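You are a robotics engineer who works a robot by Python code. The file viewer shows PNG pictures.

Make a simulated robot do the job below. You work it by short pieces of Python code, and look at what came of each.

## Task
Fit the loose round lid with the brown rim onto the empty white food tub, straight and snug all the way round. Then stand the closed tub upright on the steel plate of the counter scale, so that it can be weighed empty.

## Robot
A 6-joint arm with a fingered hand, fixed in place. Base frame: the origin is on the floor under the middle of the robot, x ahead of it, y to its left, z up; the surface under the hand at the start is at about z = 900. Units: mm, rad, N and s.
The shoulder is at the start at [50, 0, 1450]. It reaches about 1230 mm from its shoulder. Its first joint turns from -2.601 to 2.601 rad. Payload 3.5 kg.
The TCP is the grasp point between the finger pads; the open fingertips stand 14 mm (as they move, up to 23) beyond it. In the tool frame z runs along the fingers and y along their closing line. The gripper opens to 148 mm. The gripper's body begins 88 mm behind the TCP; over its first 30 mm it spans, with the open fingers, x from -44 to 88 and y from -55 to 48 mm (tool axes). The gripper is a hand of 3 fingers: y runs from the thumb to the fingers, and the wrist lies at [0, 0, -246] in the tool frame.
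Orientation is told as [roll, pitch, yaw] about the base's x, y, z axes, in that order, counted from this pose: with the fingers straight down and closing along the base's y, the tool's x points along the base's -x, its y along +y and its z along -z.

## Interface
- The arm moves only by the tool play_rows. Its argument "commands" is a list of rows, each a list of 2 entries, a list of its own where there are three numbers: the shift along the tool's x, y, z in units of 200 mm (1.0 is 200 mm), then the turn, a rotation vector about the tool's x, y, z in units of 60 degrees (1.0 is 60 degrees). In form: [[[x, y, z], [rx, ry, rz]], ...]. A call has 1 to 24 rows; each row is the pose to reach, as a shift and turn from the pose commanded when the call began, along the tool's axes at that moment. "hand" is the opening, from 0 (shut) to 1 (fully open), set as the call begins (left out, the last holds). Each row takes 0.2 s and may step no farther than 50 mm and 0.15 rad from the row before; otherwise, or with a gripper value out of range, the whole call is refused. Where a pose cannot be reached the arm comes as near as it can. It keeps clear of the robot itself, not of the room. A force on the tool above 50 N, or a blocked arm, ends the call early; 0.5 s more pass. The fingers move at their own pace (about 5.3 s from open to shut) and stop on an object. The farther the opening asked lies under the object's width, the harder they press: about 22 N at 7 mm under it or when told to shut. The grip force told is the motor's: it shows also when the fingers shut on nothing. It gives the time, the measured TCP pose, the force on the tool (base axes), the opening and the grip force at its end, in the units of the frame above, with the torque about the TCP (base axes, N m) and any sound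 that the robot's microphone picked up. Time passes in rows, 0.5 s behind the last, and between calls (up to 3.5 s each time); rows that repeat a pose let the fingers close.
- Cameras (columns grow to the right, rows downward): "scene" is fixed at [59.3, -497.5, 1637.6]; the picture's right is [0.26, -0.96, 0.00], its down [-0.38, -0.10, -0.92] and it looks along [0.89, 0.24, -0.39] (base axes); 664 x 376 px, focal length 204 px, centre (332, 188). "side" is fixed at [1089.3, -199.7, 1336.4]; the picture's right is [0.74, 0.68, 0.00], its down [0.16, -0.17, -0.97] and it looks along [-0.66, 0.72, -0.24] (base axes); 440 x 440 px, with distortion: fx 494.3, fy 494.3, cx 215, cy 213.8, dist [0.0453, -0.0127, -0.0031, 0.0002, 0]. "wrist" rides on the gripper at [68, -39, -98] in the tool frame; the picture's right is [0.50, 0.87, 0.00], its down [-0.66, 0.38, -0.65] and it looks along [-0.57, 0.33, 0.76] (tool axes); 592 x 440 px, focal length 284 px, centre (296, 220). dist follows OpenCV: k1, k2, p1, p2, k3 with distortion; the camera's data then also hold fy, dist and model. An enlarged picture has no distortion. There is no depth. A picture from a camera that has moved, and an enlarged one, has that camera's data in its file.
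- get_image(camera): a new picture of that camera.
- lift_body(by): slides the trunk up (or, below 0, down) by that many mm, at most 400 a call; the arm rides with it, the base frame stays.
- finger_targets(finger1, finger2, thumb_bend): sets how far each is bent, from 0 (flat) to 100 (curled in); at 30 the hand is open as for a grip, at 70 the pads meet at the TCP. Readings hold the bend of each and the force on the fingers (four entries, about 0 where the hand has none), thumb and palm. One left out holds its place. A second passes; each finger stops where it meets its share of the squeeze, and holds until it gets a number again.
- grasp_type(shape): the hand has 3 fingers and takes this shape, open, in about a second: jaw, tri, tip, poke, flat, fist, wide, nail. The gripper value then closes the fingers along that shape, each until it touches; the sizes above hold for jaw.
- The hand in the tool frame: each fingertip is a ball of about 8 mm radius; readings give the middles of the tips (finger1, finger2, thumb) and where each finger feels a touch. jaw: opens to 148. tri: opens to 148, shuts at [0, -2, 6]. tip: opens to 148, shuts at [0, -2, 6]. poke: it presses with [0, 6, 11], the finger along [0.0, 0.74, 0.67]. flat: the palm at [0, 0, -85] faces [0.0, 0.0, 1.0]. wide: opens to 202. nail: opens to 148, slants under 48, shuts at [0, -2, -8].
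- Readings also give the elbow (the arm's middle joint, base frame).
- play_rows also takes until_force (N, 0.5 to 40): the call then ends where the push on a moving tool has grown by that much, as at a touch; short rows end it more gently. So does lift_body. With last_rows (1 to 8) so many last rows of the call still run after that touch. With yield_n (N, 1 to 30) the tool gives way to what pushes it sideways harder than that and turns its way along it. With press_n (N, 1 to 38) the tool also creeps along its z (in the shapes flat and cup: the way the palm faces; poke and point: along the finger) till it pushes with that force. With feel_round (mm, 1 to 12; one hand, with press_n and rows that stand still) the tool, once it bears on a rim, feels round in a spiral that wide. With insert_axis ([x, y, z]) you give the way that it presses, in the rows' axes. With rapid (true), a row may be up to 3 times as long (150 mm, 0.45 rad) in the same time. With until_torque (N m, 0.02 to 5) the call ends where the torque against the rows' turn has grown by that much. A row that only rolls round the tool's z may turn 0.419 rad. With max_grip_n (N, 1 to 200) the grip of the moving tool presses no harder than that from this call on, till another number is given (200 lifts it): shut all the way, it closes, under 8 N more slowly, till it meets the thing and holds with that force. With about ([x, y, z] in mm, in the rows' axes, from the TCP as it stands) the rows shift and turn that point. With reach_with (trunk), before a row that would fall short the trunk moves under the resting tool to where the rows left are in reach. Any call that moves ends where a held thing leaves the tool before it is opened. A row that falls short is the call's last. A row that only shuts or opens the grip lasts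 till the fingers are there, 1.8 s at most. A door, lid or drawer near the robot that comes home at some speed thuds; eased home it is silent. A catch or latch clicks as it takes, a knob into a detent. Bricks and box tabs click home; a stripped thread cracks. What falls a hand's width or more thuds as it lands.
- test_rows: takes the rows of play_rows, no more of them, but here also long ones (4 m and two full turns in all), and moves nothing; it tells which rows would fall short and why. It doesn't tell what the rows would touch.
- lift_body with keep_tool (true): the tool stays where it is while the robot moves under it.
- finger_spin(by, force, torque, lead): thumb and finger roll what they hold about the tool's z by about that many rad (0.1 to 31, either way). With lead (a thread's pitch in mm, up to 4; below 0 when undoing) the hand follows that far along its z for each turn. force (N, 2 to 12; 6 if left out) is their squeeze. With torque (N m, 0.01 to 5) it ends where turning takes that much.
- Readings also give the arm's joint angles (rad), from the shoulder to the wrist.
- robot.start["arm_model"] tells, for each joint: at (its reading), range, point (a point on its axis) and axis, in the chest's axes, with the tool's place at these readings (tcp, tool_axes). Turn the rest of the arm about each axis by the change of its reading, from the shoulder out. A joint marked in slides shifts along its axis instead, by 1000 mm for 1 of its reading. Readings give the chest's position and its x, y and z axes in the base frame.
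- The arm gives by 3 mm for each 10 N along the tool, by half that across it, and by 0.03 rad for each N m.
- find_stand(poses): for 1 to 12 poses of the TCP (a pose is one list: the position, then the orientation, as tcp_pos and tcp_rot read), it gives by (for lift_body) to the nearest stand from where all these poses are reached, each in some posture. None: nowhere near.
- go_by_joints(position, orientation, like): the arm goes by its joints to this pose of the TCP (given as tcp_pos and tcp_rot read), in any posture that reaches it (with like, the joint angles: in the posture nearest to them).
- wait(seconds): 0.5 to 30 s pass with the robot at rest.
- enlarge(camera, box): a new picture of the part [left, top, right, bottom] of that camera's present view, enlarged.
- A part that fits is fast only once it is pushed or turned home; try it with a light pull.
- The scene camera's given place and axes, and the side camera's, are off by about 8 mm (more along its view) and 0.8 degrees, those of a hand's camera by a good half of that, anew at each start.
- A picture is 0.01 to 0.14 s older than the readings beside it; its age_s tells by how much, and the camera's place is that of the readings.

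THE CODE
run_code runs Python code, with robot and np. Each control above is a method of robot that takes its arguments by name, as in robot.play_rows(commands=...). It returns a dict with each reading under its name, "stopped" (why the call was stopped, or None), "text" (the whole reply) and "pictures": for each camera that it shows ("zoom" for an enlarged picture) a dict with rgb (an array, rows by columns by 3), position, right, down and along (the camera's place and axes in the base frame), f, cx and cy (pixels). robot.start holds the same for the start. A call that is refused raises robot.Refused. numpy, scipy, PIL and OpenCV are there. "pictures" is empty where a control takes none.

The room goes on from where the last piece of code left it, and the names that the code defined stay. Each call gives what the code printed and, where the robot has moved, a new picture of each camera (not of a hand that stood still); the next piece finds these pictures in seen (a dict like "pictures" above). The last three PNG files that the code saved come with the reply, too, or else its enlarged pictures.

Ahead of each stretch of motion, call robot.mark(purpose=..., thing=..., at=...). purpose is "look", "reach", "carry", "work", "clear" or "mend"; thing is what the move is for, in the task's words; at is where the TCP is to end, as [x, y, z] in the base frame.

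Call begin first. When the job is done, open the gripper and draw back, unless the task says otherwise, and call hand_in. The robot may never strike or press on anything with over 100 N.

Request:
begin()

```text
The code runs in /workdir/runs/start0.
clock: 0.0
tcp_pos: [375.0, 533.2, 1203.0]
tcp_rot: [0.001, 0.0, 0.001]
wrist_force: [0.3, 0.2, 0.1]
ft_torque: [0.0, 0.0, 0.01]
gripper_width: 147.8
grip_force: 0.2
shape: jaw
bend: [30.0, 30.0, 30.0]
finger forces: [0.0, 0.1, 0.0, 0.0, 0.1, 0.1]
fingertips: [[70.9, 41.0, 5.5], [-70.8, 41.1, 5.9], [-0.2, -81.6, 5.9]]
joint angles: [-1.023, 0.0, 0.093, 0.093, 0.0, -1.571, -0.548]
elbow: [325.0, 447.7, 1447.0]
trunk travel left (down, up): [-965.0, 5.0]
chest position: [-0.0, 0.7, 1450.4]
chest axes: [[1.0, -0.0002, 0.0], [0.0002, 1.0, -0.0001], [0.0, 0.0001, 1.0]]
at 0 s; pictures: scene, wrist, side
```

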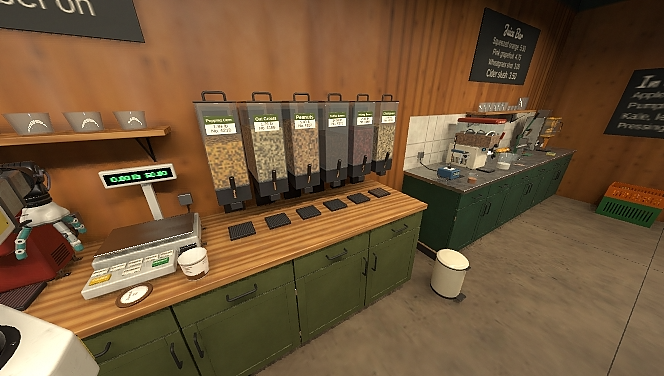

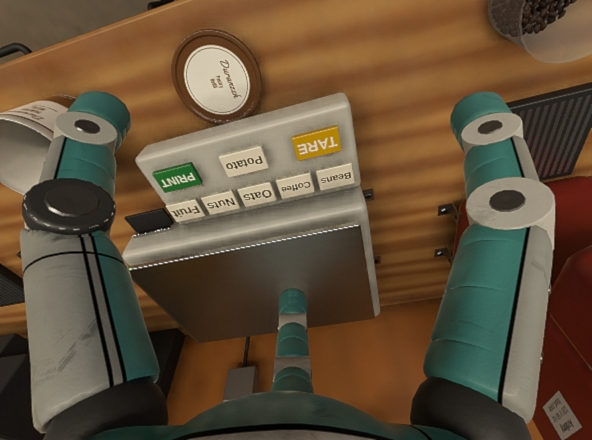

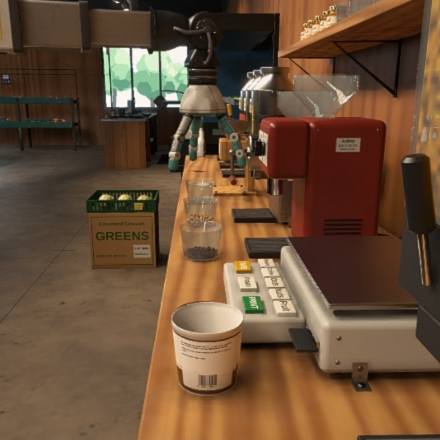

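```python
from PIL import Image
print(robot.start.keys())
print(robot.start["arm_model"])
for k,p in robot.start["pictures"].items():
    print(k,{a:b for a,b in p.items() if a!='rgb'})
z1=robot.enlarge(camera="scene",box=[60,200,240,320])["pictures"]["zoom"]
z2=robot.enlarge(camera="side",box=[150,280,270,400])["pictures"]["zoom"]
z3=robot.enlarge(camera="wrist",box=[150,10,290,140])["pictures"]["zoom"]
for z in (z1,z2,z3): print(z['rgb'].shape,{a:b for a,b in z.items() if a!='rgb'})
```

```text
dict_keys(['stopped', 'text', 'clock', 'tcp_pos', 'tcp_rot', 'wrist_force', 'ft_torque', 'gripper_width', 'grip_force', 'shape', 'bend', 'finger forces', 'fingertips', 'joint angles', 'elbow', 'trunk travel left (down, up)', 'chest position', 'chest axes', 'pictures', 'arm_model'])
{'at': [-1.02311, 0.0, 0.0925, 0.0925, 0.0, -1.5708, -0.54751], 'range': [[-2.56563, 2.56563], [0.0, 0.0], [0.0, 0.27925], [0.0, 0.27925], [-2.86234, 2.86234], [-2.00713, 2.00713], [-3.00197, 3.00197]], 'point': [[50.0, -0.2, -109.9], [50.0, -0.2, 0.1], [264.8, 351.9, 0.1], [323.3, 448.0, 0.1], [323.3, 448.0, 0.1], [375.4, 533.3, 0.1], [375.4, 533.3, -64.9]], 'axis': [[0.0, 0.0001, -1.0], [0.0, 0.0, 0.0], [0.5207, 0.8538, 0.0001], [0.5207, 0.8538, 0.0001], [0.5207, 0.8538, 0.0001], [0.8538, -0.5207, 0.0], [0.0001, 0.0001, -1.0]], 'slides': [False, False, True, True, False, False, False], 'tcp': [375.4, 533.4, -245.5], 'tool_axes': [[-1.0, 0.0002, -0.0001], [0.0002, 1.0, 0.0001], [0.0001, 0.0001, -1.0]]}
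scene {'position': array([  59.3, -497.5, 1637.6]), 'right': array([ 0.2646, -0.9644,  0.    ]), 'down': array([-0.3794, -0.1041, -0.9193]), 'along': array([ 0.8866,  0.2432, -0.3934]), 'f': 204.5, 'cx': 332.0, 'cy': 188.0, 'age_s': 0.061}
wrist {'position': array([ 307.9,  495.8, 1299.4]), 'right': array([-4.990e-01,  8.666e-01,  1.000e-04]), 'down': array([0.6555, 0.3773, 0.6542]), 'along': array([ 0.567 ,  0.3264, -0.7563]), 'f': 283.6, 'cx': 296.0, 'cy': 220.0, 'age_s': 0.047}
side {'position': array([1089.3, -199.7, 1336.4]), 'right': array([0.736 , 0.6769, 0.    ]), 'down': array([ 0.1596, -0.1736, -0.9718]), 'along': array([-0.6578,  0.7153, -0.2358]), 'f': 494.3, 'cx': 215.0, 'cy': 213.8, 'fy': 494.3, 'dist': array([ 0.0453, -0.0127, -0.0031,  0.0002,  0.    ]), 'model': 'radial', 'age_s': 0.104}
(376, 664, 3) {'position': array([  59.3, -497.5, 1637.6]), 'right': array([ 0.2646, -0.9644,  0.    ]), 'down': array([-0.3794, -0.1041, -0.9193]), 'along': array([ 0.8866,  0.2432, -0.3934]), 'f': 640.8, 'cx': 902.3, 'cy': -37.6, 'age_s': 0.061}
(440, 440, 3) {'position': array([1089.3, -199.7, 1336.4]), 'right': array([0.736 , 0.6769, 0.    ]), 'down': array([ 0.1596, -0.1736, -0.9718]), 'along': array([-0.6578,  0.7153, -0.2358]), 'f': 1813.7, 'cx': 238.3, 'cy': -242.3, 'age_s': 0.104}
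(440, 592, 3) {'position': array([ 307.9,  495.8, 1299.4]), 'right': array([-4.990e-01,  8.666e-01,  1.000e-04]), 'down': array([0.6555, 0.3773, 0.6542]), 'along': array([ 0.567 ,  0.3264, -0.7563]), 'f': 959.9, 'cx': 553.2, 'cy': 710.8, 'age_s': 0.047}
at 0 s; pictures: 002_zoom.png, 003_zoom.png, 004_zoom.png
```

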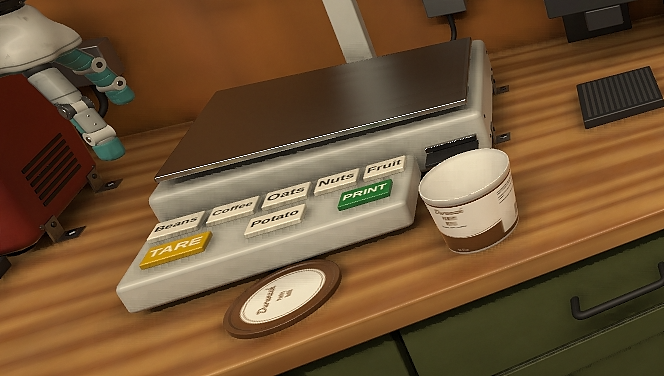

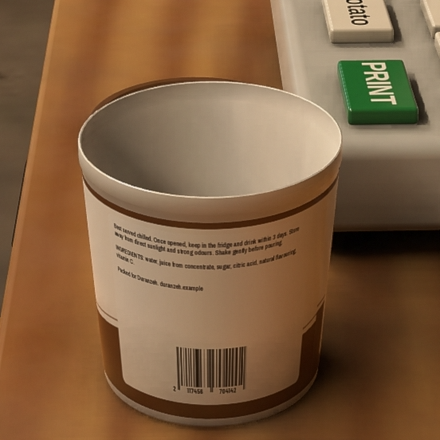

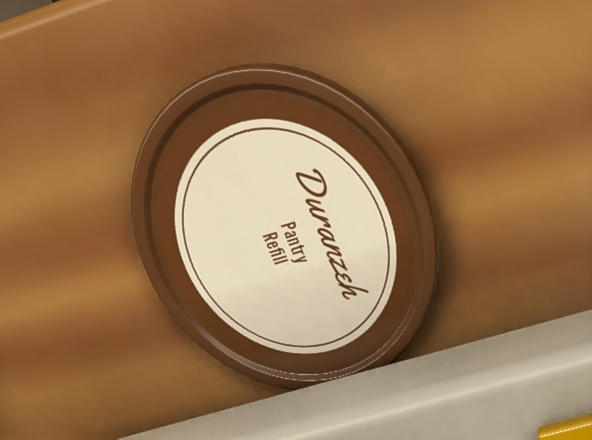

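```python
import cv2
from scipy.optimize import least_squares
from scipy.spatial.transform import Rotation as Rot
def ray(p,u,v):
    x=(u-p['cx'])/p['f']; y=(v-p['cy'])/p.get('fy',p['f'])
    if 'dist' in p:
        q=cv2.undistortPoints(np.array([[[x,y]]],float),np.eye(3),np.array(p['dist']))[0,0]; x,y=q
    d=np.array(p['along'])+x*np.array(p['right'])+y*np.array(p['down'])
    return np.array(p['position'],float),d/np.linalg.norm(d)
def onz(p,u,v,z):
    o,d=ray(p,u,v); return o+d*(z-o[2])/d[2]
def proj(p,P):
    P=np.atleast_2d(P)-p['position']
    x=P@p['right']/(P@p['along']); y=P@p['down']/(P@p['along'])
    if 'dist' in p:
        k1,k2,p1,p2,k3=p['dist']; r2=x*x+y*y; k=1+k1*r2+k2*r2**2+k3*r2**3
        x,y=x*k+2*p1*x*y+p2*(r2+2*x*x), y*k+p1*(r2+2*y*y)+2*p2*x*y
    return np.c_[x*p['f']+p['cx'],y*p.get('fy',p['f'])+p['cy']]
def tri(obs):
    A=np.zeros((3,3));b=np.zeros(3)
    for p,u,v in obs:
        o,d=ray(p,u,v);M=np.eye(3)-np.outer(d,d);A+=M;b+=M@o
    X=np.linalg.solve(A,b)
    return X,[round(float(np.linalg.norm(np.cross(X-ray(p,u,v)[0],ray(p,u,v)[1]))),1) for p,u,v in obs]
def save(img,name,s=1):
    im=Image.fromarray(np.asarray(img).astype(np.uint8))
    if s!=1: im=im.resize((int(im.width*s),int(im.height*s)),Image.BICUBIC)
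    im.save(name)
np.set_printoptions(precision=2,suppress=True)
S=robot.start['pictures']
print('lid', tri([(z1,283,297),(z3,286,236)]))
print('tub top', tri([(z1,465,175),(z2,210,139)]))
zs_t=robot.enlarge(camera="scene",box=[138,232,248,294])["pictures"]["zoom"]
zs_l=robot.enlarge(camera="scene",box=[78,255,188,317])["pictures"]["zoom"]
zs_p=robot.enlarge(camera="scene",box=[88,205,208,273])["pictures"]["zoom"]
save(zs_t['rgb'],'a.png',2);save(zs_l['rgb'],'b.png',2);save(zs_p['rgb'],'c.png',2)
```

```text
lid (array([439.3 , 459.21, 895.  ]), [10.9, 10.9])
tub top (array([599.1 , 311.76, 992.8 ]), [5.7, 5.7])
at 0 s; pictures: a.png, b.png, c.png
```

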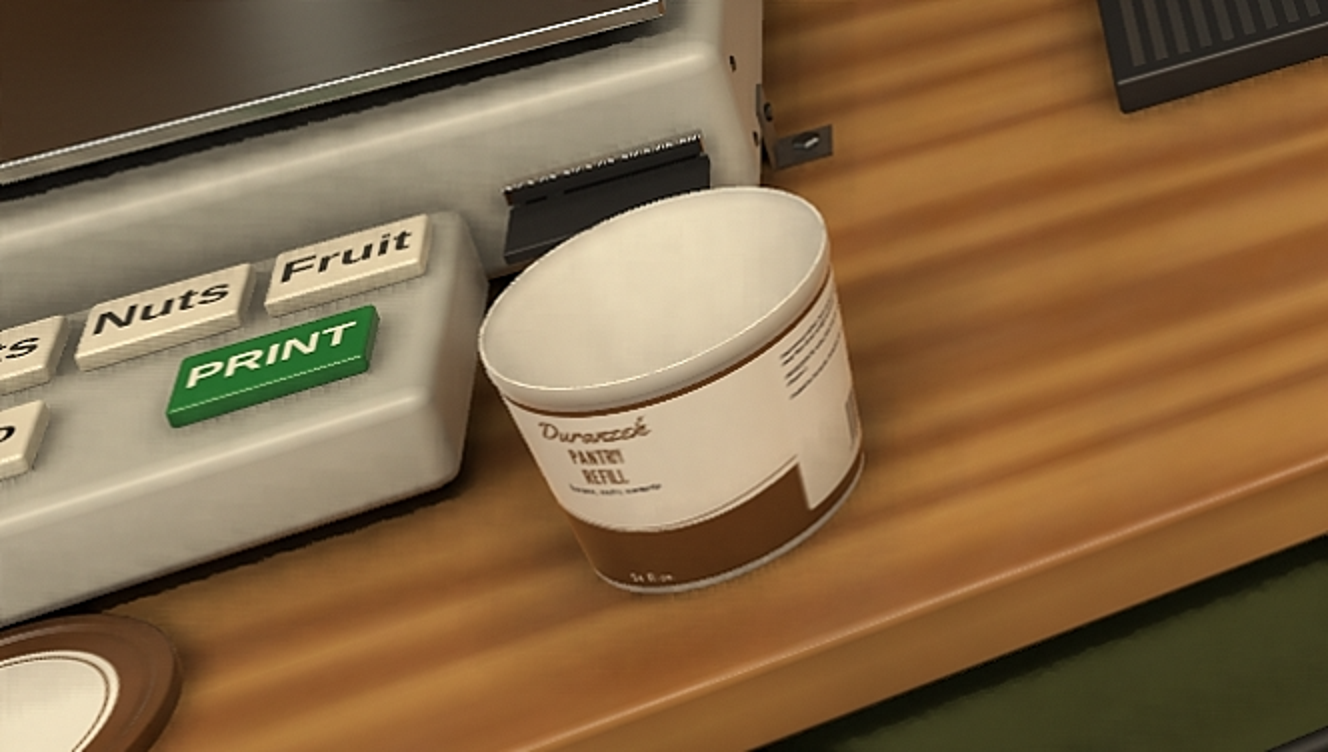

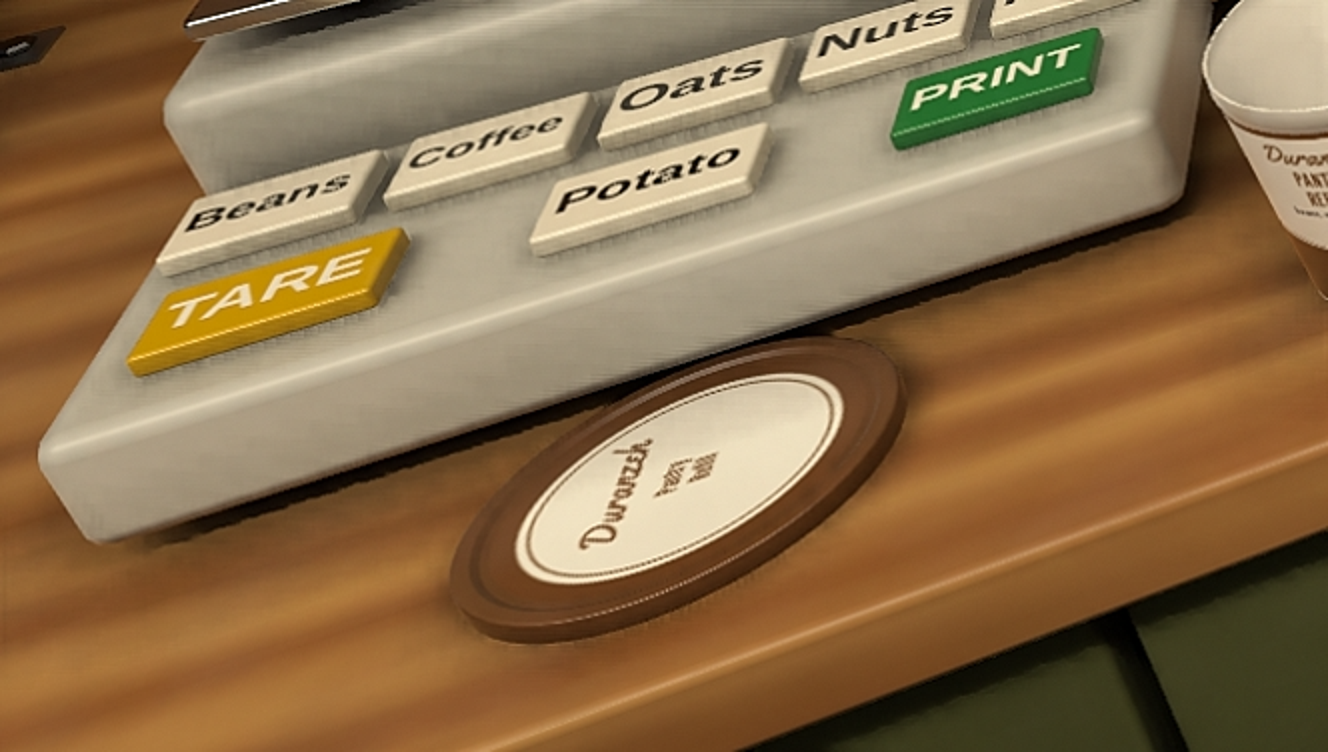

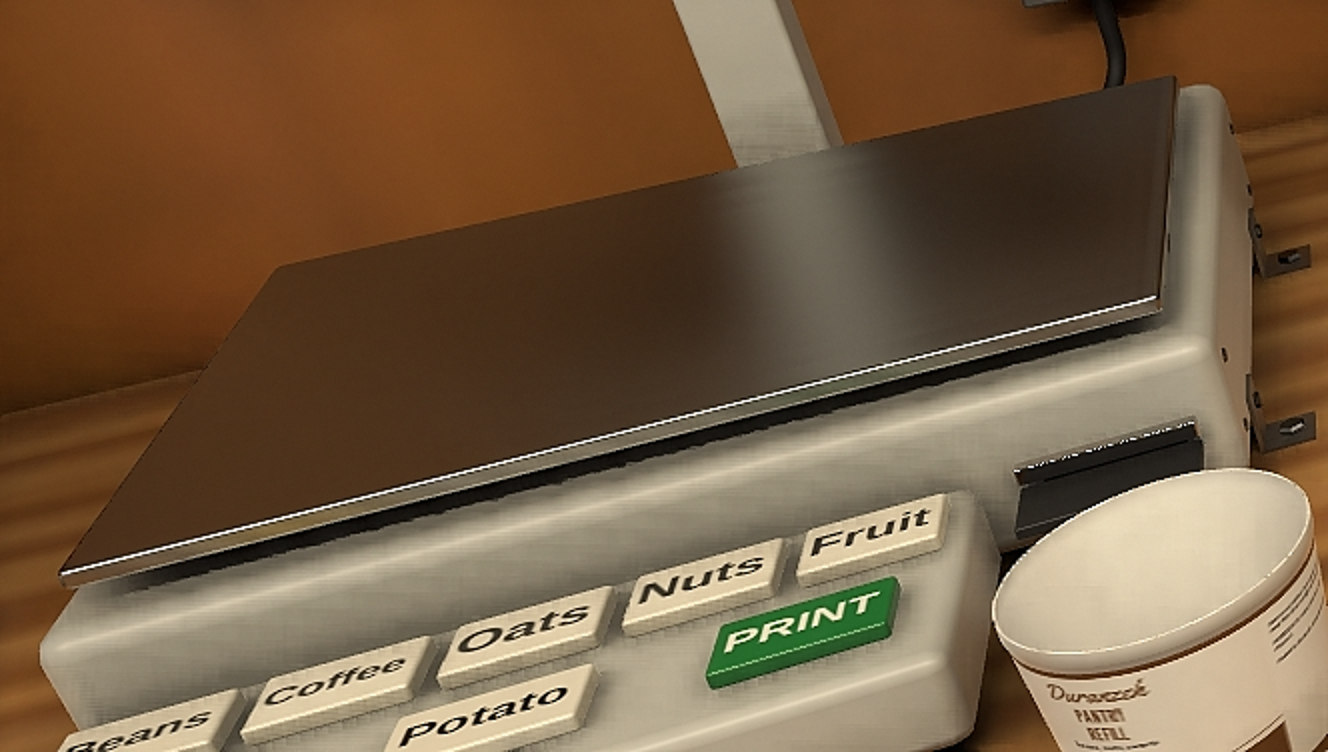

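```python
zd_k=robot.enlarge(camera="side",box=[215,230,365,380])["pictures"]["zoom"]
zw_k=robot.enlarge(camera="wrist",box=[110,85,390,345])["pictures"]["zoom"]
zd_h=robot.enlarge(camera="side",box=[155,85,255,185])["pictures"]["zoom"]
save(zd_k['rgb'],'a.png',2.5);save(zw_k['rgb'],'b.png',2.5);save(zd_h['rgb'],'c.png',2)
```

```text
at 0 s; pictures: a.png, b.png, c.png
```

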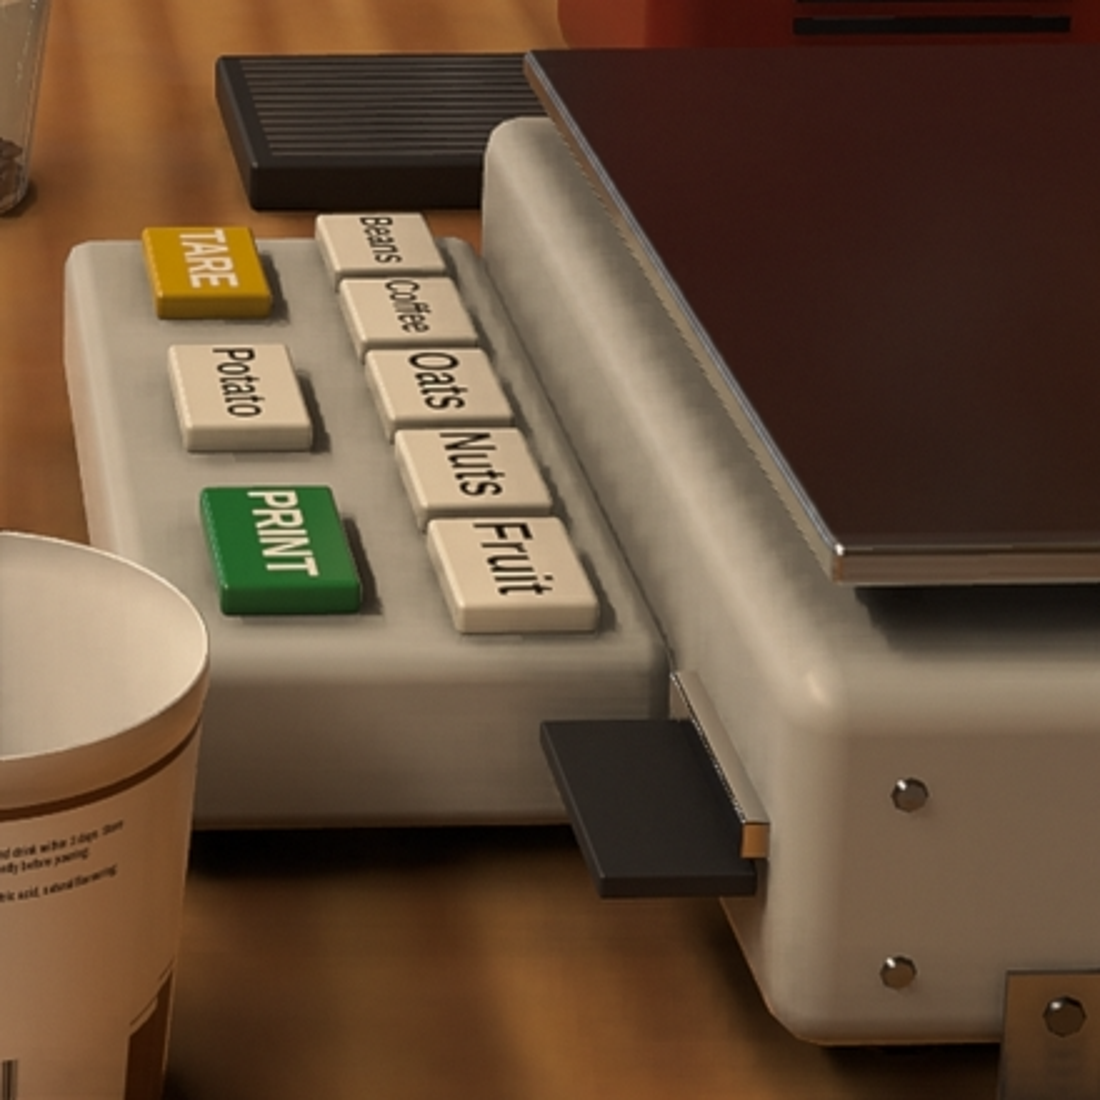

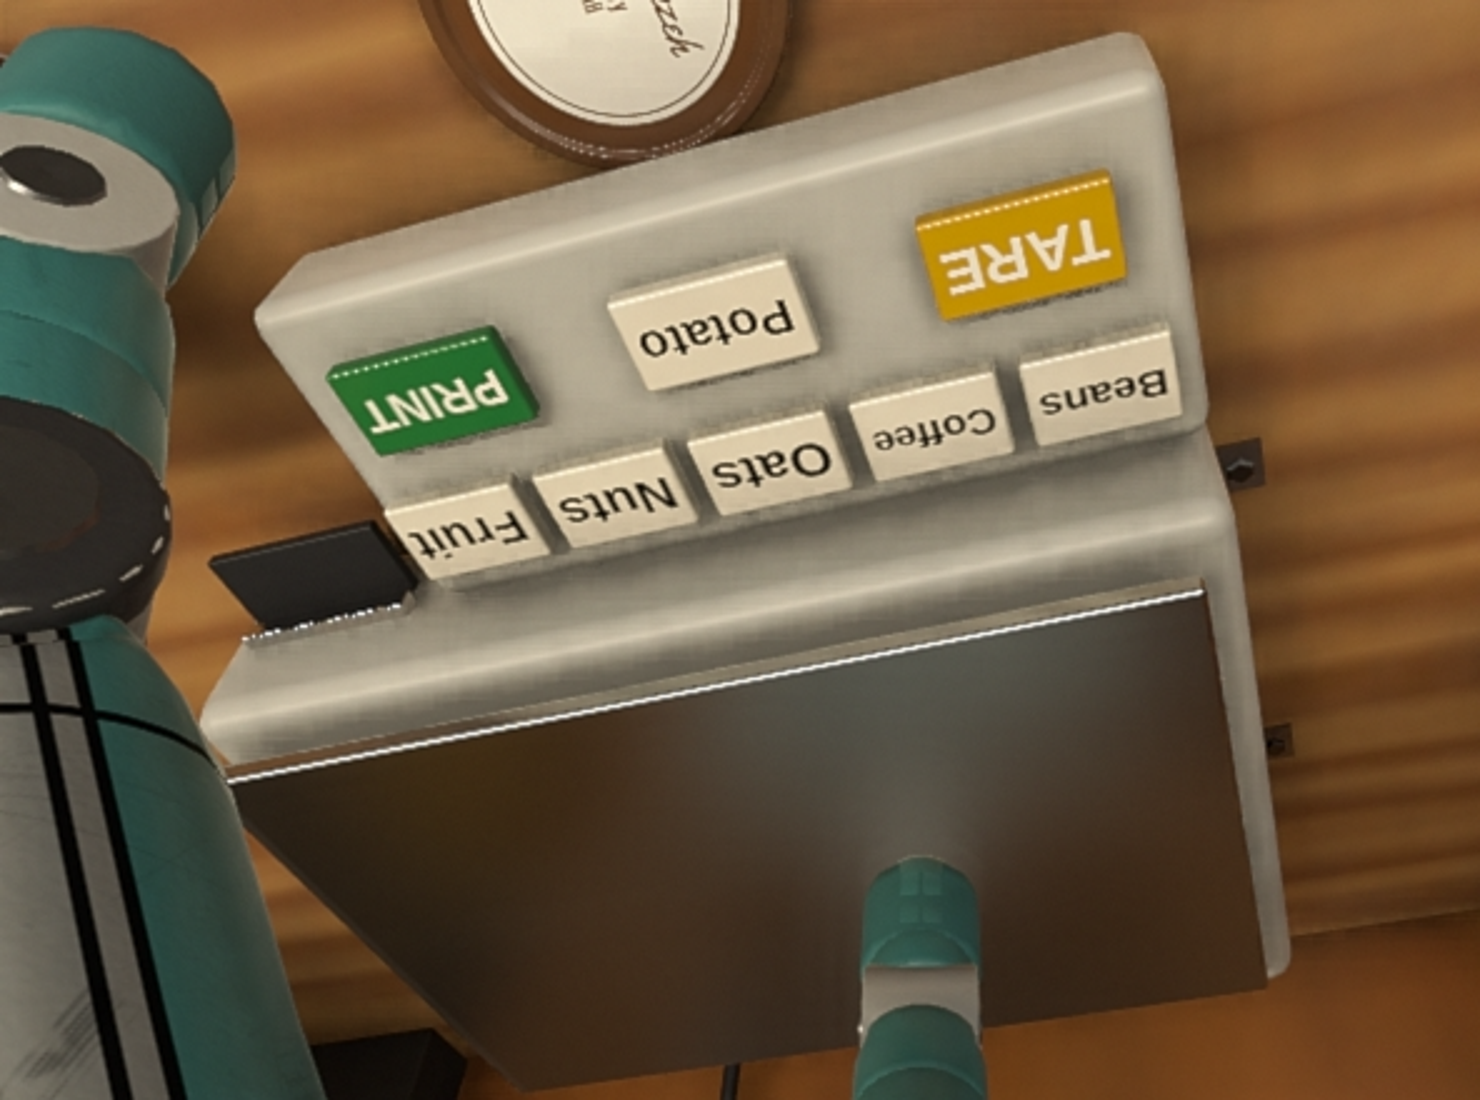

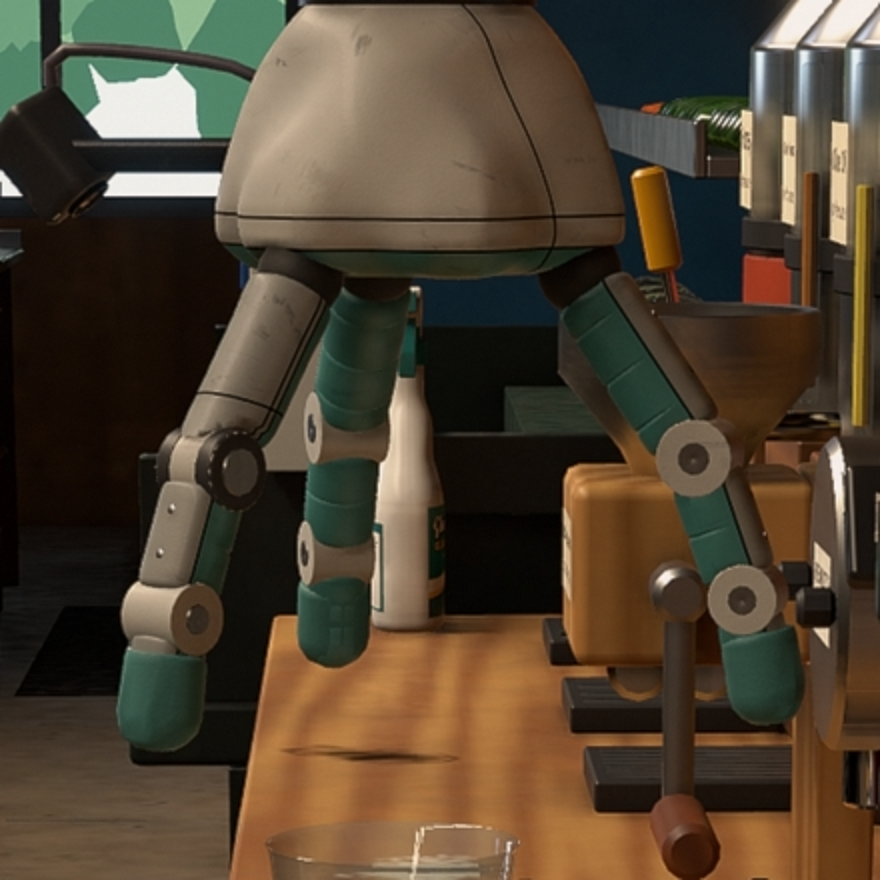

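```python
def Rtool(rpy):
    return Rot.from_euler('xyz',rpy).as_matrix()@np.diag([-1.,1,-1])
R0=Rtool(robot.start['tcp_rot']); T0=np.array(robot.start['tcp_pos'])
tips0=[T0+R0@np.array(t) for t in robot.start['fingertips']]
def o(cam,p,s,u,v): return (cam,p,u/s,v/s)
pts={
'pFL':[o('scene',zs_p,2,60,573),o('side',zd_k,2.5,528,52),o('wrist',zw_k,2.5,1203,592)],
'pFR':[o('scene',zs_p,2,1158,296),o('side',zd_k,2.5,838,548)],
'pBL':[o('scene',zs_p,2,277,267),o('wrist',zw_k,2.5,1267,988)],
'pBR':[o('scene',zs_p,2,1174,75),o('wrist',zw_k,2.5,524,1090)],
'tFL':[o('scene',zs_l,2,127,361),o('side',zd_k,2.5,143,229),o('wrist',zw_k,2.5,1110,181)],
'tFR':[o('scene',zs_l,2,376,290),o('side',zd_k,2.5,157,293),o('wrist',zw_k,2.5,917,227)],
'tBR':[o('scene',zs_l,2,404,228),o('side',zd_k,2.5,270,291),o('wrist',zw_k,2.5,944,321)],
'tBL':[o('scene',zs_l,2,168,294),o('side',zd_k,2.5,250,226),o('wrist',zw_k,2.5,1126,277)],
'gFL':[o('scene',zs_l,2,892,135),o('side',zd_k,2.5,201,489),o('wrist',zw_k,2.5,490,337)],
'gFR':[o('scene',zs_l,2,1090,78),o('side',zd_k,2.5,222,589),o('wrist',zw_k,2.5,328,377)],
'gBR':[o('scene',zs_l,2,1099,28),o('side',zd_k,2.5,358,585),o('wrist',zw_k,2.5,381,455)],
'gBL':[o('scene',zs_l,2,908,82),o('side',zd_k,2.5,329,486),o('wrist',zw_k,2.5,533,418)],
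'lid':[o('scene',zs_l,2,680,478),o('wrist',z3,1,286,238)],
}
known=[(tips0[2],o('side',zd_h,2,160,712)),(tips0[0],o('side',zd_h,2,333,633)),(tips0[1],o('side',zd_h,2,765,688))]
for X,ob in known: print(X,proj(ob[1],X)*2)
def corr(p,c):
    q=dict(p); Rm=Rot.from_rotvec(c[3:]).as_matrix()
    q['position']=p['position']+c[:3]
    for k in('right','down','along'): q[k]=Rm@p[k]
    return q
cams=['scene','side','wrist']; names=list(pts)
X0=np.array([tri([ob[1:] for ob in pts[n]])[0] for n in names])
def res(x):
    C={c:x[6*i:6*i+6] for i,c in enumerate(cams)}; X=x[18:].reshape(-1,3); r=[]
    for n,P in zip(names,X):
        for c,p,u,v in pts[n]:
            r+=list((proj(corr(p,C[c]),P)[0]-[u,v])/p['f']/(0.001 if c!='wrist' else 0.002))
    for P,(c,p,u,v) in known: r+=list((proj(corr(p,C[c]),P)[0]-[u,v])/p['f']/0.0015)
    for c in cams:
        k=1 if c!='wrist' else .55
        r+=list(C[c][:3]/(6*k))+list(C[c][3:]/(0.01*k))
    return np.array(r)
sol=least_squares(res,np.r_[np.zeros(18),X0.ravel()],x_scale='jac')
CC={c:sol.x[6*i:6*i+6] for i,c in enumerate(cams)}
for c in cams: print(c,CC[c][:3],np.degrees(CC[c][3:]))
XP=dict(zip(names,sol.x[18:].reshape(-1,3)))
for n in names: print(n,XP[n])
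print(sol.cost, sol.fun)
```

```text
[ 375.28  451.61 1197.02] [[147.31 718.79]]
[ 304.06  574.13 1197.54] [[314.14 638.11]]
[ 445.76  574.38 1197.14] [[744.73 691.77]]
scene [2.25 4.71 1.04] [ 0.37 -0.32 -0.72]
side [ 1.63  1.13 -0.56] [ 0.07 -0.15  0.35]
wrist [-3.43 -2.17  5.42] [0.01 0.05 0.02]
pFL [ 481.25  694.01 1022.08]
pFR [ 740.52  434.98 1021.97]
pBL [ 653.93  865.62 1022.84]
pBR [ 914.44  609.27 1021.23]
tFL [401.24 608.6  967.77]
tFR [442.99 566.68 967.01]
tBR [465.39 589.9  967.48]
tBL [423.83 630.91 968.12]
gFL [542.28 467.55 967.12]
gFR [583.87 425.75 966.51]
gBR [606.35 448.56 966.92]
gBL [564.92 489.54 967.62]
lid [444.78 456.81 908.32]
9.972363619613756 [ 0.33  0.23 -0.29 -0.14  0.3   0.22 -0.09 -0.18 -0.06  0.13  0.01  0.18
 -0.02  0.17 -0.02 -0.13  0.   -0.12  0.45 -0.22  0.46 -0.46  0.37 -0.69
 -1.31  0.06  0.62  0.98 -1.22  0.4  -0.39 -0.27 -0.22  0.62 -0.19  0.21
  0.59 -0.07 -0.65 -0.13  0.69  0.06  0.02  0.32  0.46 -0.29 -0.19 -0.14
 -0.29  0.39  0.6  -0.03 -0.45 -0.06  0.01 -0.07 -0.08  0.04  0.04  0.02
  0.56 -0.18 -0.68 -0.17  0.62  0.14  0.06 -0.11  0.08 -0.11  0.52 -0.2
 -0.23 -0.31 -0.59 -0.31  0.37  0.78  0.17  0.65 -0.56 -1.26  0.27  0.19
 -0.09  0.12 -0.27  0.61 -1.04 -0.66  1.64  0.04  0.15  0.06]
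at 0 s; pictures: none, as the robot has not moved
```

```python
def circ(c,r,n=360):
    t=np.linspace(0,2*np.pi,n,endpoint=False)
    return np.c_[c[0]+r*np.cos(t),c[1]+r*np.sin(t),np.full(n,c[2])]
def cres(c,r,p,uv):
    Q=proj(p,circ(c,r,2000))
    return [np.min(np.linalg.norm(Q-q,axis=1)) for q in uv]
def rres(c,r,p,uv):
    return [np.linalg.norm(onz(p,u,v,c[2])[:2]-c[:2])-r for u,v in uv]
cz2=corr(z2,CC['side']); czt=corr(zs_t,CC['scene']); czl=corr(zs_l,CC['scene']); cz3=corr(z3,CC['wrist'])
rim_side=np.array([(78,140),(210,81),(342,135),(210,197),(120,181),(300,178),(120,97),(300,97)])
rim_scene=np.array([(480,345),(560,392),(700,352),(800,292),(830,240),(750,186),(620,214),(520,275)])/2
s=least_squares(lambda x: rres(x[:3],x[3],cz2,rim_side)+rres(x[:3],x[3],czt,rim_scene),[600,310,992,50]); print('rim',s.x,s.fun); rim=s.x
base_side=np.array([(106,385),(150,420),(215,429),(280,415),(318,380)])
base_scene=np.array([(605,582),(660,594),(750,573),(830,520),(864,465)])/2
s=least_squares(lambda x: rres(x[:3],x[3],cz2,base_side)+rres(x[:3],x[3],czt,base_scene),[600,310,900,45]); print('base',s.x,s.fun); base=s.x
lab_w=np.array([(175,215),(255,119),(396,258),(310,353),(335,150),(220,312)])
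lab_s=np.array([(514,550),(560,585),(700,545),(810,466),(845,408),(795,373),(660,410),(560,482)])/2
s=least_squares(lambda x: rres(x[:3],x[3],cz3,lab_w)+rres(x[:3],x[3],czl,lab_s),[445,457,908,45]); print('label',s.x,s.fun); lab=s.x
def draw(p,curves,name,s=2):
    im=cv2.resize(np.ascontiguousarray(p['rgb']).astype(np.uint8),None,fx=s,fy=s,interpolation=cv2.INTER_CUBIC)
    cols=[(0,255,0),(0,128,255),(255,0,0),(255,255,0),(255,0,255),(0,255,255)]
    for i,C in enumerate(curves):
        for q in proj(p,C)*s:
            if np.all(np.abs(q)<1e4): cv2.circle(im,(int(q[0]),int(q[1])),1,cols[i%6],-1)
    save(im,name)
draw(cz2,[circ(rim[:3],rim[3],90),circ(base[:3],base[3],90),circ([lab[0],lab[1],910],53,90)],'a.png')
draw(cz3,[circ(lab[:3],lab[3],90),circ([lab[0],lab[1],910],53,90),circ([lab[0],lab[1],900],53,90)],'b.png')
draw(czl,[circ(lab[:3],lab[3],90),circ([lab[0],lab[1],910],53,90),circ([lab[0],lab[1],900],53,90)],'c.png')
```

```text
rim [ 610.75  301.77 1006.3    54.58] [ 0.21 -0.85 -0.18  0.61  0.11 -1.58 -0.49 -1.35  0.77  1.42 -2.48  0.96
  0.68  0.29  0.93  0.97]
base [611.   302.78 898.95  46.03] [ 1.34  1.47  0.37  0.06 -0.01  0.42 -0.67 -0.73 -1.23 -1.01]
label [447.03 457.93 907.77  41.38] [ 0.5   0.42  0.2   0.47 -2.01 -0.83  1.48  1.32 -0.65 -0.68  0.8   0.18
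 -0.12 -1.08]
at 0 s; pictures: a.png, b.png, c.png
```

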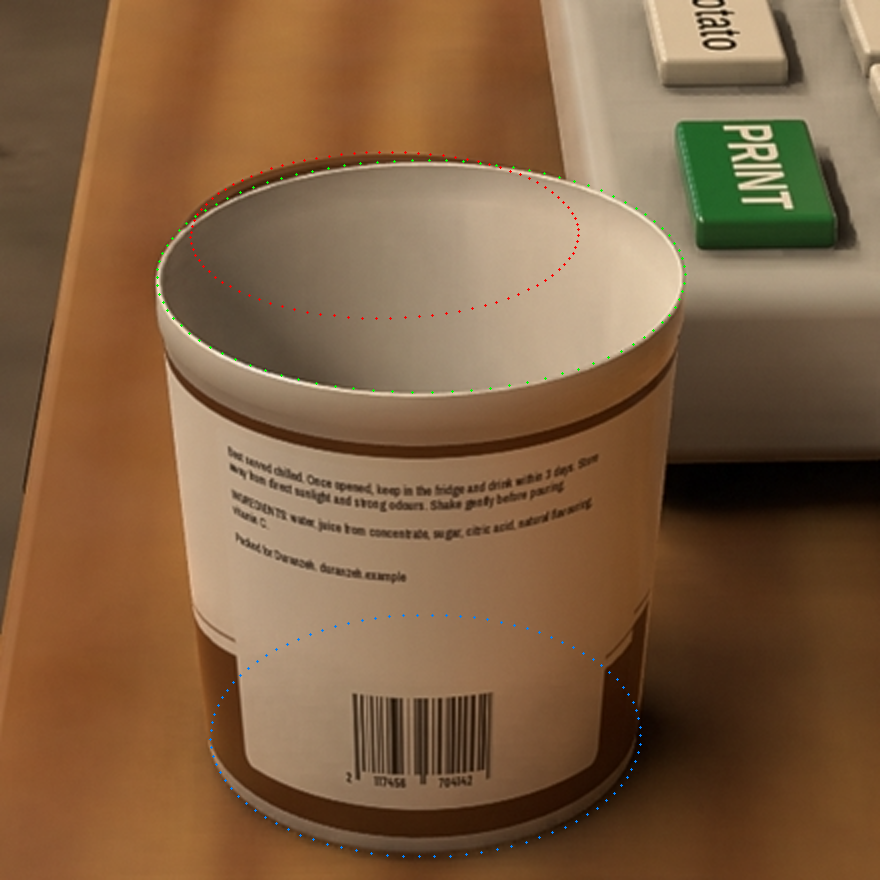

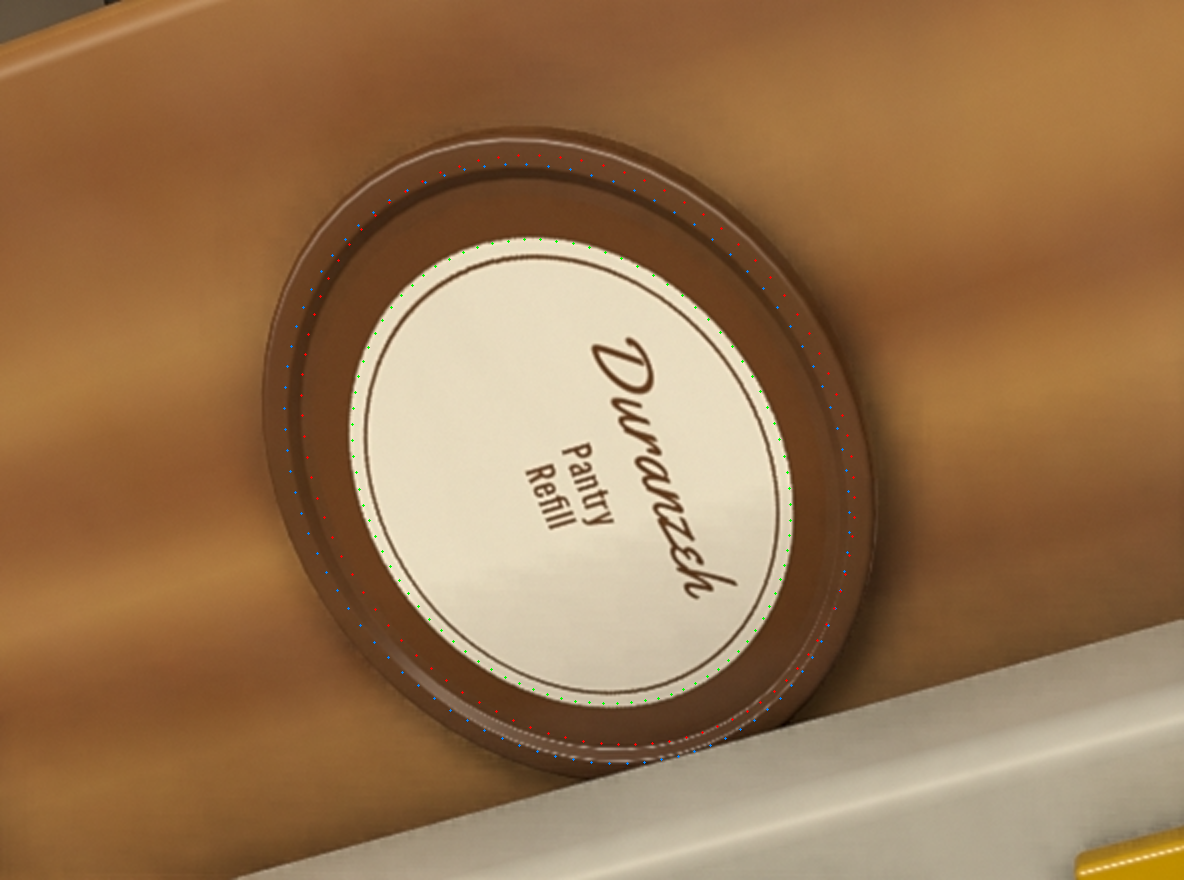

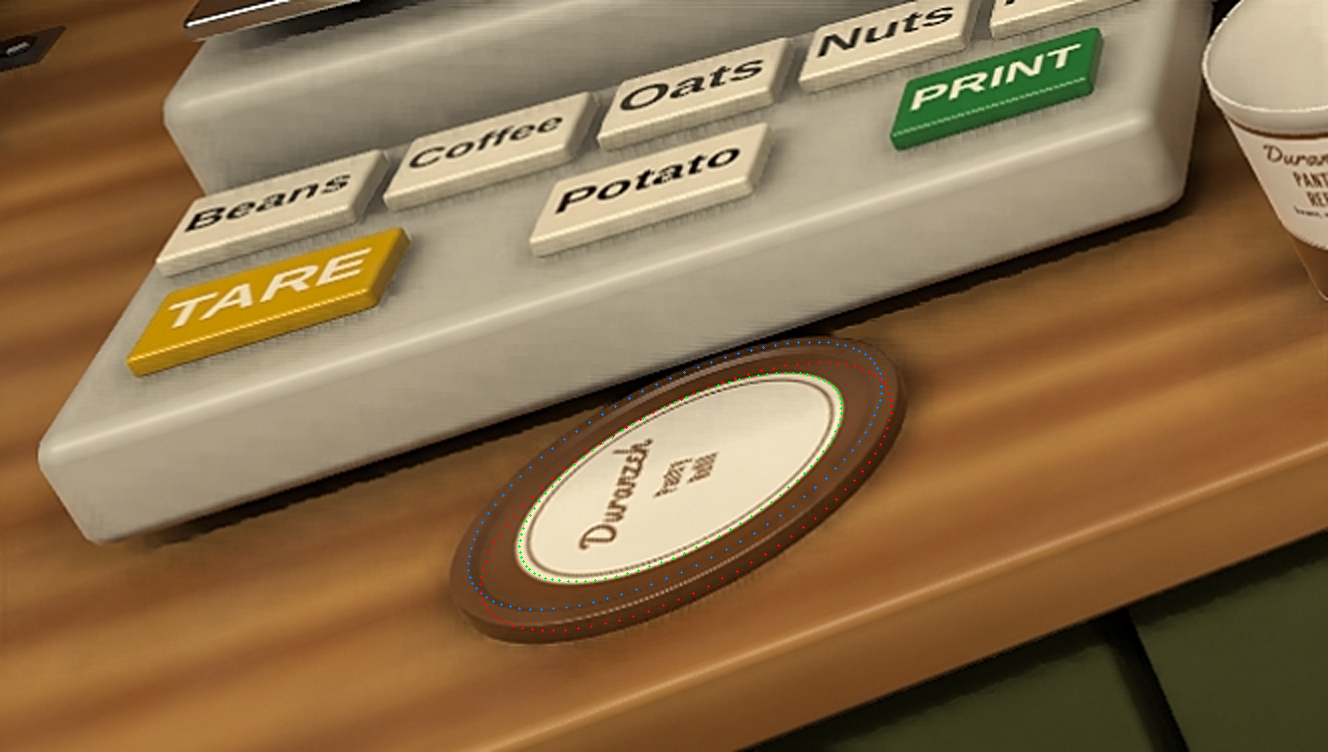

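```python
U=np.array([1,-1,0])/2**.5; N=np.array([1,1,0])/2**.5
def un(P): return np.array([P@U,P@N,P[2]])
czk=corr(zw_k,CC['wrist']); cdk=corr(zd_k,CC['side'])
for z in (905,910,915,920):
    print(z,'keypad bottom front: wrist',un(onz(czk,400/2.5,225/2.5,z)),un(onz(czk,1000/2.5,65/2.5,z)),'scene',un(onz(czl,300/2,484/2,z)),un(onz(czl,1000/2,262/2,z)))
for z in (920,950,958):
    print(z,'side front face',un(onz(cdk,66/2.5,280/2.5,z)),un(onz(cdk,88/2.5,530/2.5,z)))
print('counter edge',un(onz(cz2,55,0,900)),un(onz(cz2,0,318,900)),un(onz(cz3,40,15,900)))
lid_w=np.array([(132,200),(145,270),(180,325),(230,368),(437,260),(425,320)])
s=least_squares(lambda x: rres(np.array([lab[0],lab[1],909]),x[0],cz3,lid_w),[57]); print(s.x,s.fun)
print('lid',un(lab[:3]),'tub',un(rim[:3]))
for n in names: print(n,un(XP[n]))

cur={'p':np.array([375.0,533.2,1203.0]),'R':Rtool([0,0,0])}
def rows_for(poses,ref=None):
    ref=ref or cur
    out=[]
    for p,Rm in poses:
        d=ref['R'].T@(np.array(p)-ref['p'])/200
        rv=Rot.from_matrix(ref['R'].T@Rm).as_rotvec()/np.radians(60)
        out.append([d.tolist(),rv.tolist()])
    return out
Rg=Rtool([0,0,-np.pi/4])
print(robot.test_rows(commands=rows_for([([440,452,z],Rg) for z in (1180,1150,1100,1000,920)]))['text'])
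print(robot.find_stand(poses=[[440,452,920,0,0,-.785]])['text'])
print(robot.find_stand(poses=[[440,452,920,0,0,-.785],[611,302,1040,0,0,-.785]])['text'])
print(robot.find_stand(poses=[[697,650,1150,0,0,-.785]])['text'])
```

```text
905 keypad bottom front: wrist [ 95.73 693.26 905.  ] [-120.76  694.96  905.  ] scene [-122.94  705.59  905.  ] [ 69.62 704.42 905.  ]
910 keypad bottom front: wrist [ 92.86 691.65 910.  ] [-120.92  693.33  910.  ] scene [-119.43  698.7   910.  ] [ 71.82 697.54 910.  ]
915 keypad bottom front: wrist [ 89.99 690.03 915.  ] [-121.09  691.7   915.  ] scene [-115.92  691.81  915.  ] [ 74.02 690.67 915.  ]
920 keypad bottom front: wrist [ 87.12 688.42 920.  ] [-121.25  690.06  920.  ] scene [-112.41  684.93  920.  ] [ 76.21 683.79 920.  ]
920 side front face [-231.55  694.72  920.  ] [-28.52 690.07 920.  ]
950 side front face [-149.06  690.12  950.  ] [ 39.32 685.81 950.  ]
958 side front face [-127.06  688.9   958.  ] [ 57.41 684.67 958.  ]
counter edge [-208.64  552.11  900.  ] [179.62 551.73 900.  ] [ 44.8  552.18 900.  ]
[57.45] [-0.37  0.14 -0.34  0.03  0.08  0.45]
lid [ -7.71 639.9  907.77] tub [ 218.49  645.25 1006.3 ]
pFL [-150.44  831.03 1022.08]
pFR [ 216.04  831.2  1021.97]
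pBL [-149.69 1074.48 1022.84]
pBR [ 215.79 1077.43 1021.23]
tFL [-146.63  714.06  967.77]
tFR [-87.46 713.94 967.01]
tBR [-88.05 746.2  967.48]
tBL [-146.43  745.81  968.12]
gFL [ 52.84 714.05 967.12]
gFR [111.81 713.91 966.51]
gBR [111.58 745.94 966.92]
gBL [ 53.3  745.62 967.62]
lid [ -8.5  637.52 908.32]
would fall short: row 1, 2, 3, 4, 5 (row 1: the arm can't take that pose from this posture; short by 98.0 mm and 0.733 rad; no clear posture reaches the last pose from here; with reach_with the robot looks for a place from which the rows are in reach)
fingertips at the last pose, as now bent (base frame): [[419.0, 532.0, 915.0], [520.0, 431.0, 915.0], [382.0, 394.0, 915.0]]
by: None
by: None
by: None
at 0 s; pictures: scene, wrist, side
```

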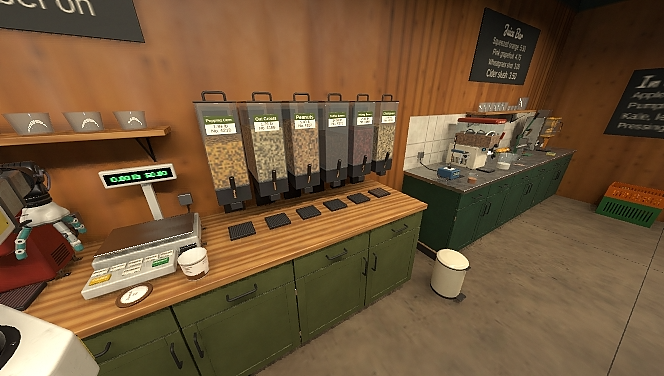

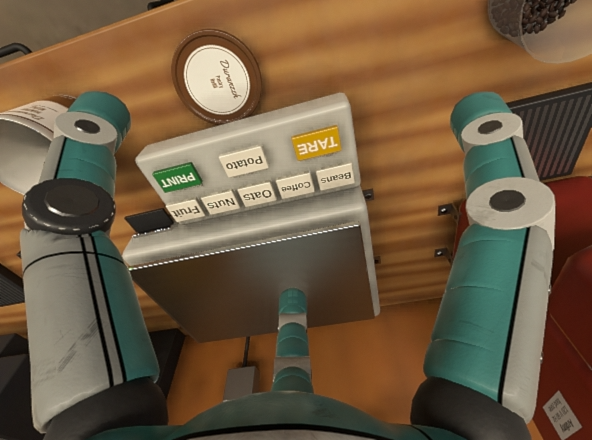

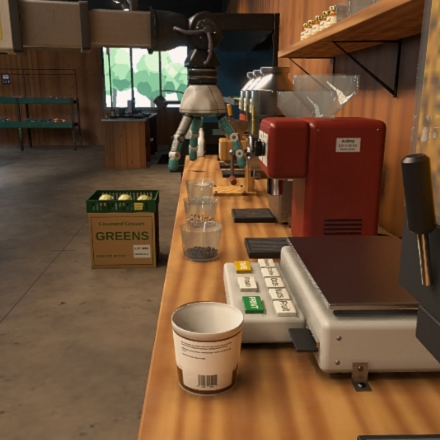

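```python
Rz=lambda a:Rtool([0,0,a])
def T(poses):
    r=robot.test_rows(commands=rows_for(poses)); print([list(np.round(p)) for p,_ in poses][-1], r['text'].split('\n')[0])
T([([375,533,1203],Rz(0))])
T([([440,452,1203],Rz(0))])
T([([440,452,1203],Rg)])
for z in (1198,1190,1180,1160,1140,1100): T([([375,533,z],Rz(0))])
T([([375,533,1203-5*i],Rz(0)) for i in range(1,25)])
T([([611,302,1203],Rg)])
T([([697,650,1203],Rg)])
for z in (1203,1153,1103,1003,903,920): print(z,robot.find_stand(poses=[[440,452,z,0,0,-.785]])['text'])
```

```text
[np.int64(375), np.int64(533), np.int64(1203)] every row is in reach
[np.int64(440), np.int64(452), np.int64(1203)] every row is in reach
[np.int64(440), np.int64(452), np.int64(1203)] every row is in reach
[np.int64(375), np.int64(533), np.int64(1198)] would fall short: row 1 (row 1: the arm can't take that pose from this posture; short by 5.0 mm and 0.0 rad; no clear posture reaches the last pose from here; with reach_with the robot looks for a place from which the rows are in reach)
[np.int64(375), np.int64(533), np.int64(1190)] would fall short: row 1 (row 1: the arm can't take that pose from this posture; short by 13.0 mm and 0.0 rad; no clear posture reaches the last pose from here; with reach_with the robot looks for a place from which the rows are in reach)
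[np.int64(375), np.int64(533), np.int64(1180)] would fall short: row 1 (row 1: the arm can't take that pose from this posture; short by 22.0 mm and 0.0 rad; no clear posture reaches the last pose from here; with reach_with the robot looks for a place from which the rows are in reach)
[np.int64(375), np.int64(533), np.int64(1160)] would fall short: row 1 (row 1: the arm can't take that pose from this posture; short by 42.0 mm and 0.0 rad; no clear posture reaches the last pose from here; with reach_with the robot looks for a place from which the rows are in reach)
[np.int64(375), np.int64(533), np.int64(1140)] would fall short: row 1 (row 1: the arm can't take that pose from this posture; short by 62.0 mm and 0.0 rad; no clear posture reaches the last pose from here; with reach_with the robot looks for a place from which the rows are in reach)
[np.int64(375), np.int64(533), np.int64(1100)] would fall short: row 1 (row 1: the arm can't take that pose from this posture; short by 102.0 mm and 0.0 rad; no clear posture reaches the last pose from here; with reach_with the robot looks for a place from which the rows are in reach)
[np.int64(375), np.int64(533), np.int64(1083)] would fall short: row 1, 2, 3, 4, 5, 6, 7, 8, 9, 10, 11, 12, 13, 14, 15, 16, 17, 18, 19, 20, 21, 22, 23, 24 (row 1: the arm can't take that pose from this posture; short by 5.0 mm and 0.0 rad; no clear posture reaches the last pose from here; with reach_with the robot looks for a place from which the rows are in reach)
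[np.int64(611), np.int64(302), np.int64(1203)] every row is in reach
[np.int64(697), np.int64(650), np.int64(1203)] every row is in reach
1203 by: 0.0
1153 by: None
1103 by: -100.0
1003 by: -200.0
903 by: -300.0
920 by: None
at 0 s; pictures: scene, wrist, side
```

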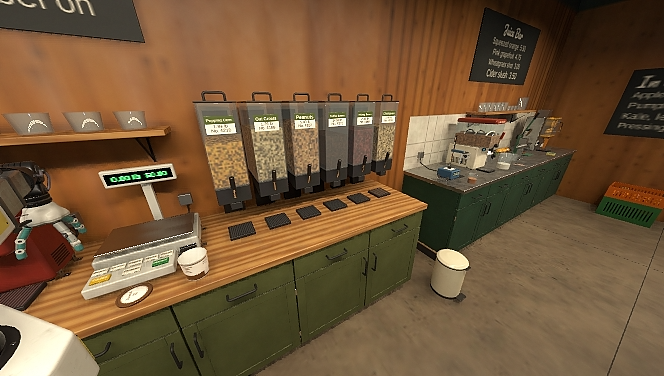

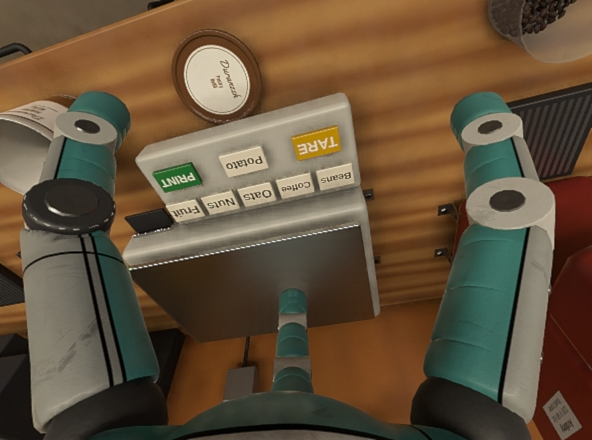

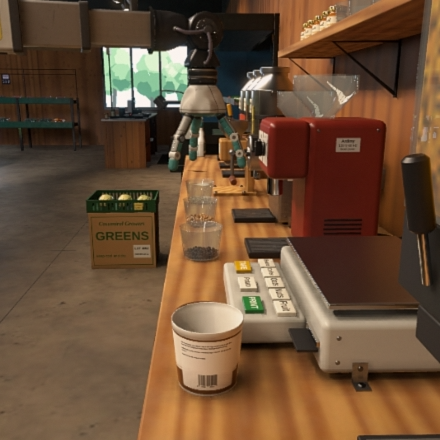

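```python
from scipy.spatial.transform import Slerp
def show(r):
    print('t',r['clock'],'stop',r['stopped'],'pos',r['tcp_pos'],'rot',r['tcp_rot'],'F',r['wrist_force'],'Tq',r['ft_torque'],'w',r['gripper_width'],'g',r['grip_force'])
    print('   bend',r['bend'],'ff',r['finger forces'],'tips',r['fingertips'],'chest',r['chest position'])
def hmove(xy,Rm=None,n=8,hold=0,**kw):
    Rm=cur['R'] if Rm is None else Rm
    p1=np.array([xy[0],xy[1],cur['p'][2]])
    sl=Slerp([0,1],Rot.from_matrix([cur['R'],Rm]))
    ss=[(1-np.cos(np.pi*i/n))/2 for i in range(1,n+1)]+[1]*hold
    poses=[(cur['p']+(p1-cur['p'])*s,sl(min(s,1)).as_matrix()) for s in ss]
    r=robot.play_rows(commands=rows_for(poses),**kw)
    cur['p']=p1;cur['R']=Rm; show(r); return r
def lift(by,**kw):
    r=robot.lift_body(by=by,**kw); cur['p'][2]=r['tcp_pos'][2]; show(r); return r
g=lab[:3]-4*N
robot.mark(purpose="reach",thing="round lid with the brown rim",at=[g[0],g[1],920])
r1=hmove(g,Rg,n=9,hand=132/148)
r2=lift(-205)
W1=r1['pictures']['wrist']
```

```text
t 2.2 stop None pos [444.5, 455.9, 1204.0] rot [0.002, -0.003, -0.785] F [-0.3, -0.9, 0.3] Tq [0.01, 0.0, 0.0] w 130.8 g 0.1
   bend [35.0, 35.0, 35.0] ff [0.1, 0.1, 0.0, 0.0, 0.0, 0.1] tips [[63.9, 37.0, 5.9], [-64.1, 36.4, 5.5], [-0.2, -73.8, 6.1]] chest [-0.0, 0.8, 1450.4]
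t 4.9 stop None pos [444.4, 456.7, 997.6] rot [0.001, -0.002, -0.782] F [-0.1, -0.2, -0.9] Tq [-0.01, 0.0, 0.01] w 130.8 g 0.1
   bend [35.0, 35.0, 35.0] ff [0.0, 0.1, 0.0, 0.0, 0.1, 0.1] tips [[63.9, 37.0, 5.9], [-64.1, 36.4, 5.5], [-0.2, -73.8, 6.1]] chest [-0.8, -0.1, 1243.6]
Traceback (most recent call last):
  File "code8", line 20, in <module>
    W1=r1['pictures']['wrist']
       ~~~~~~~~~~~~~~^^^^^^^^^
KeyError: 'wrist'
at 5 s; pictures: scene, wrist, side
```

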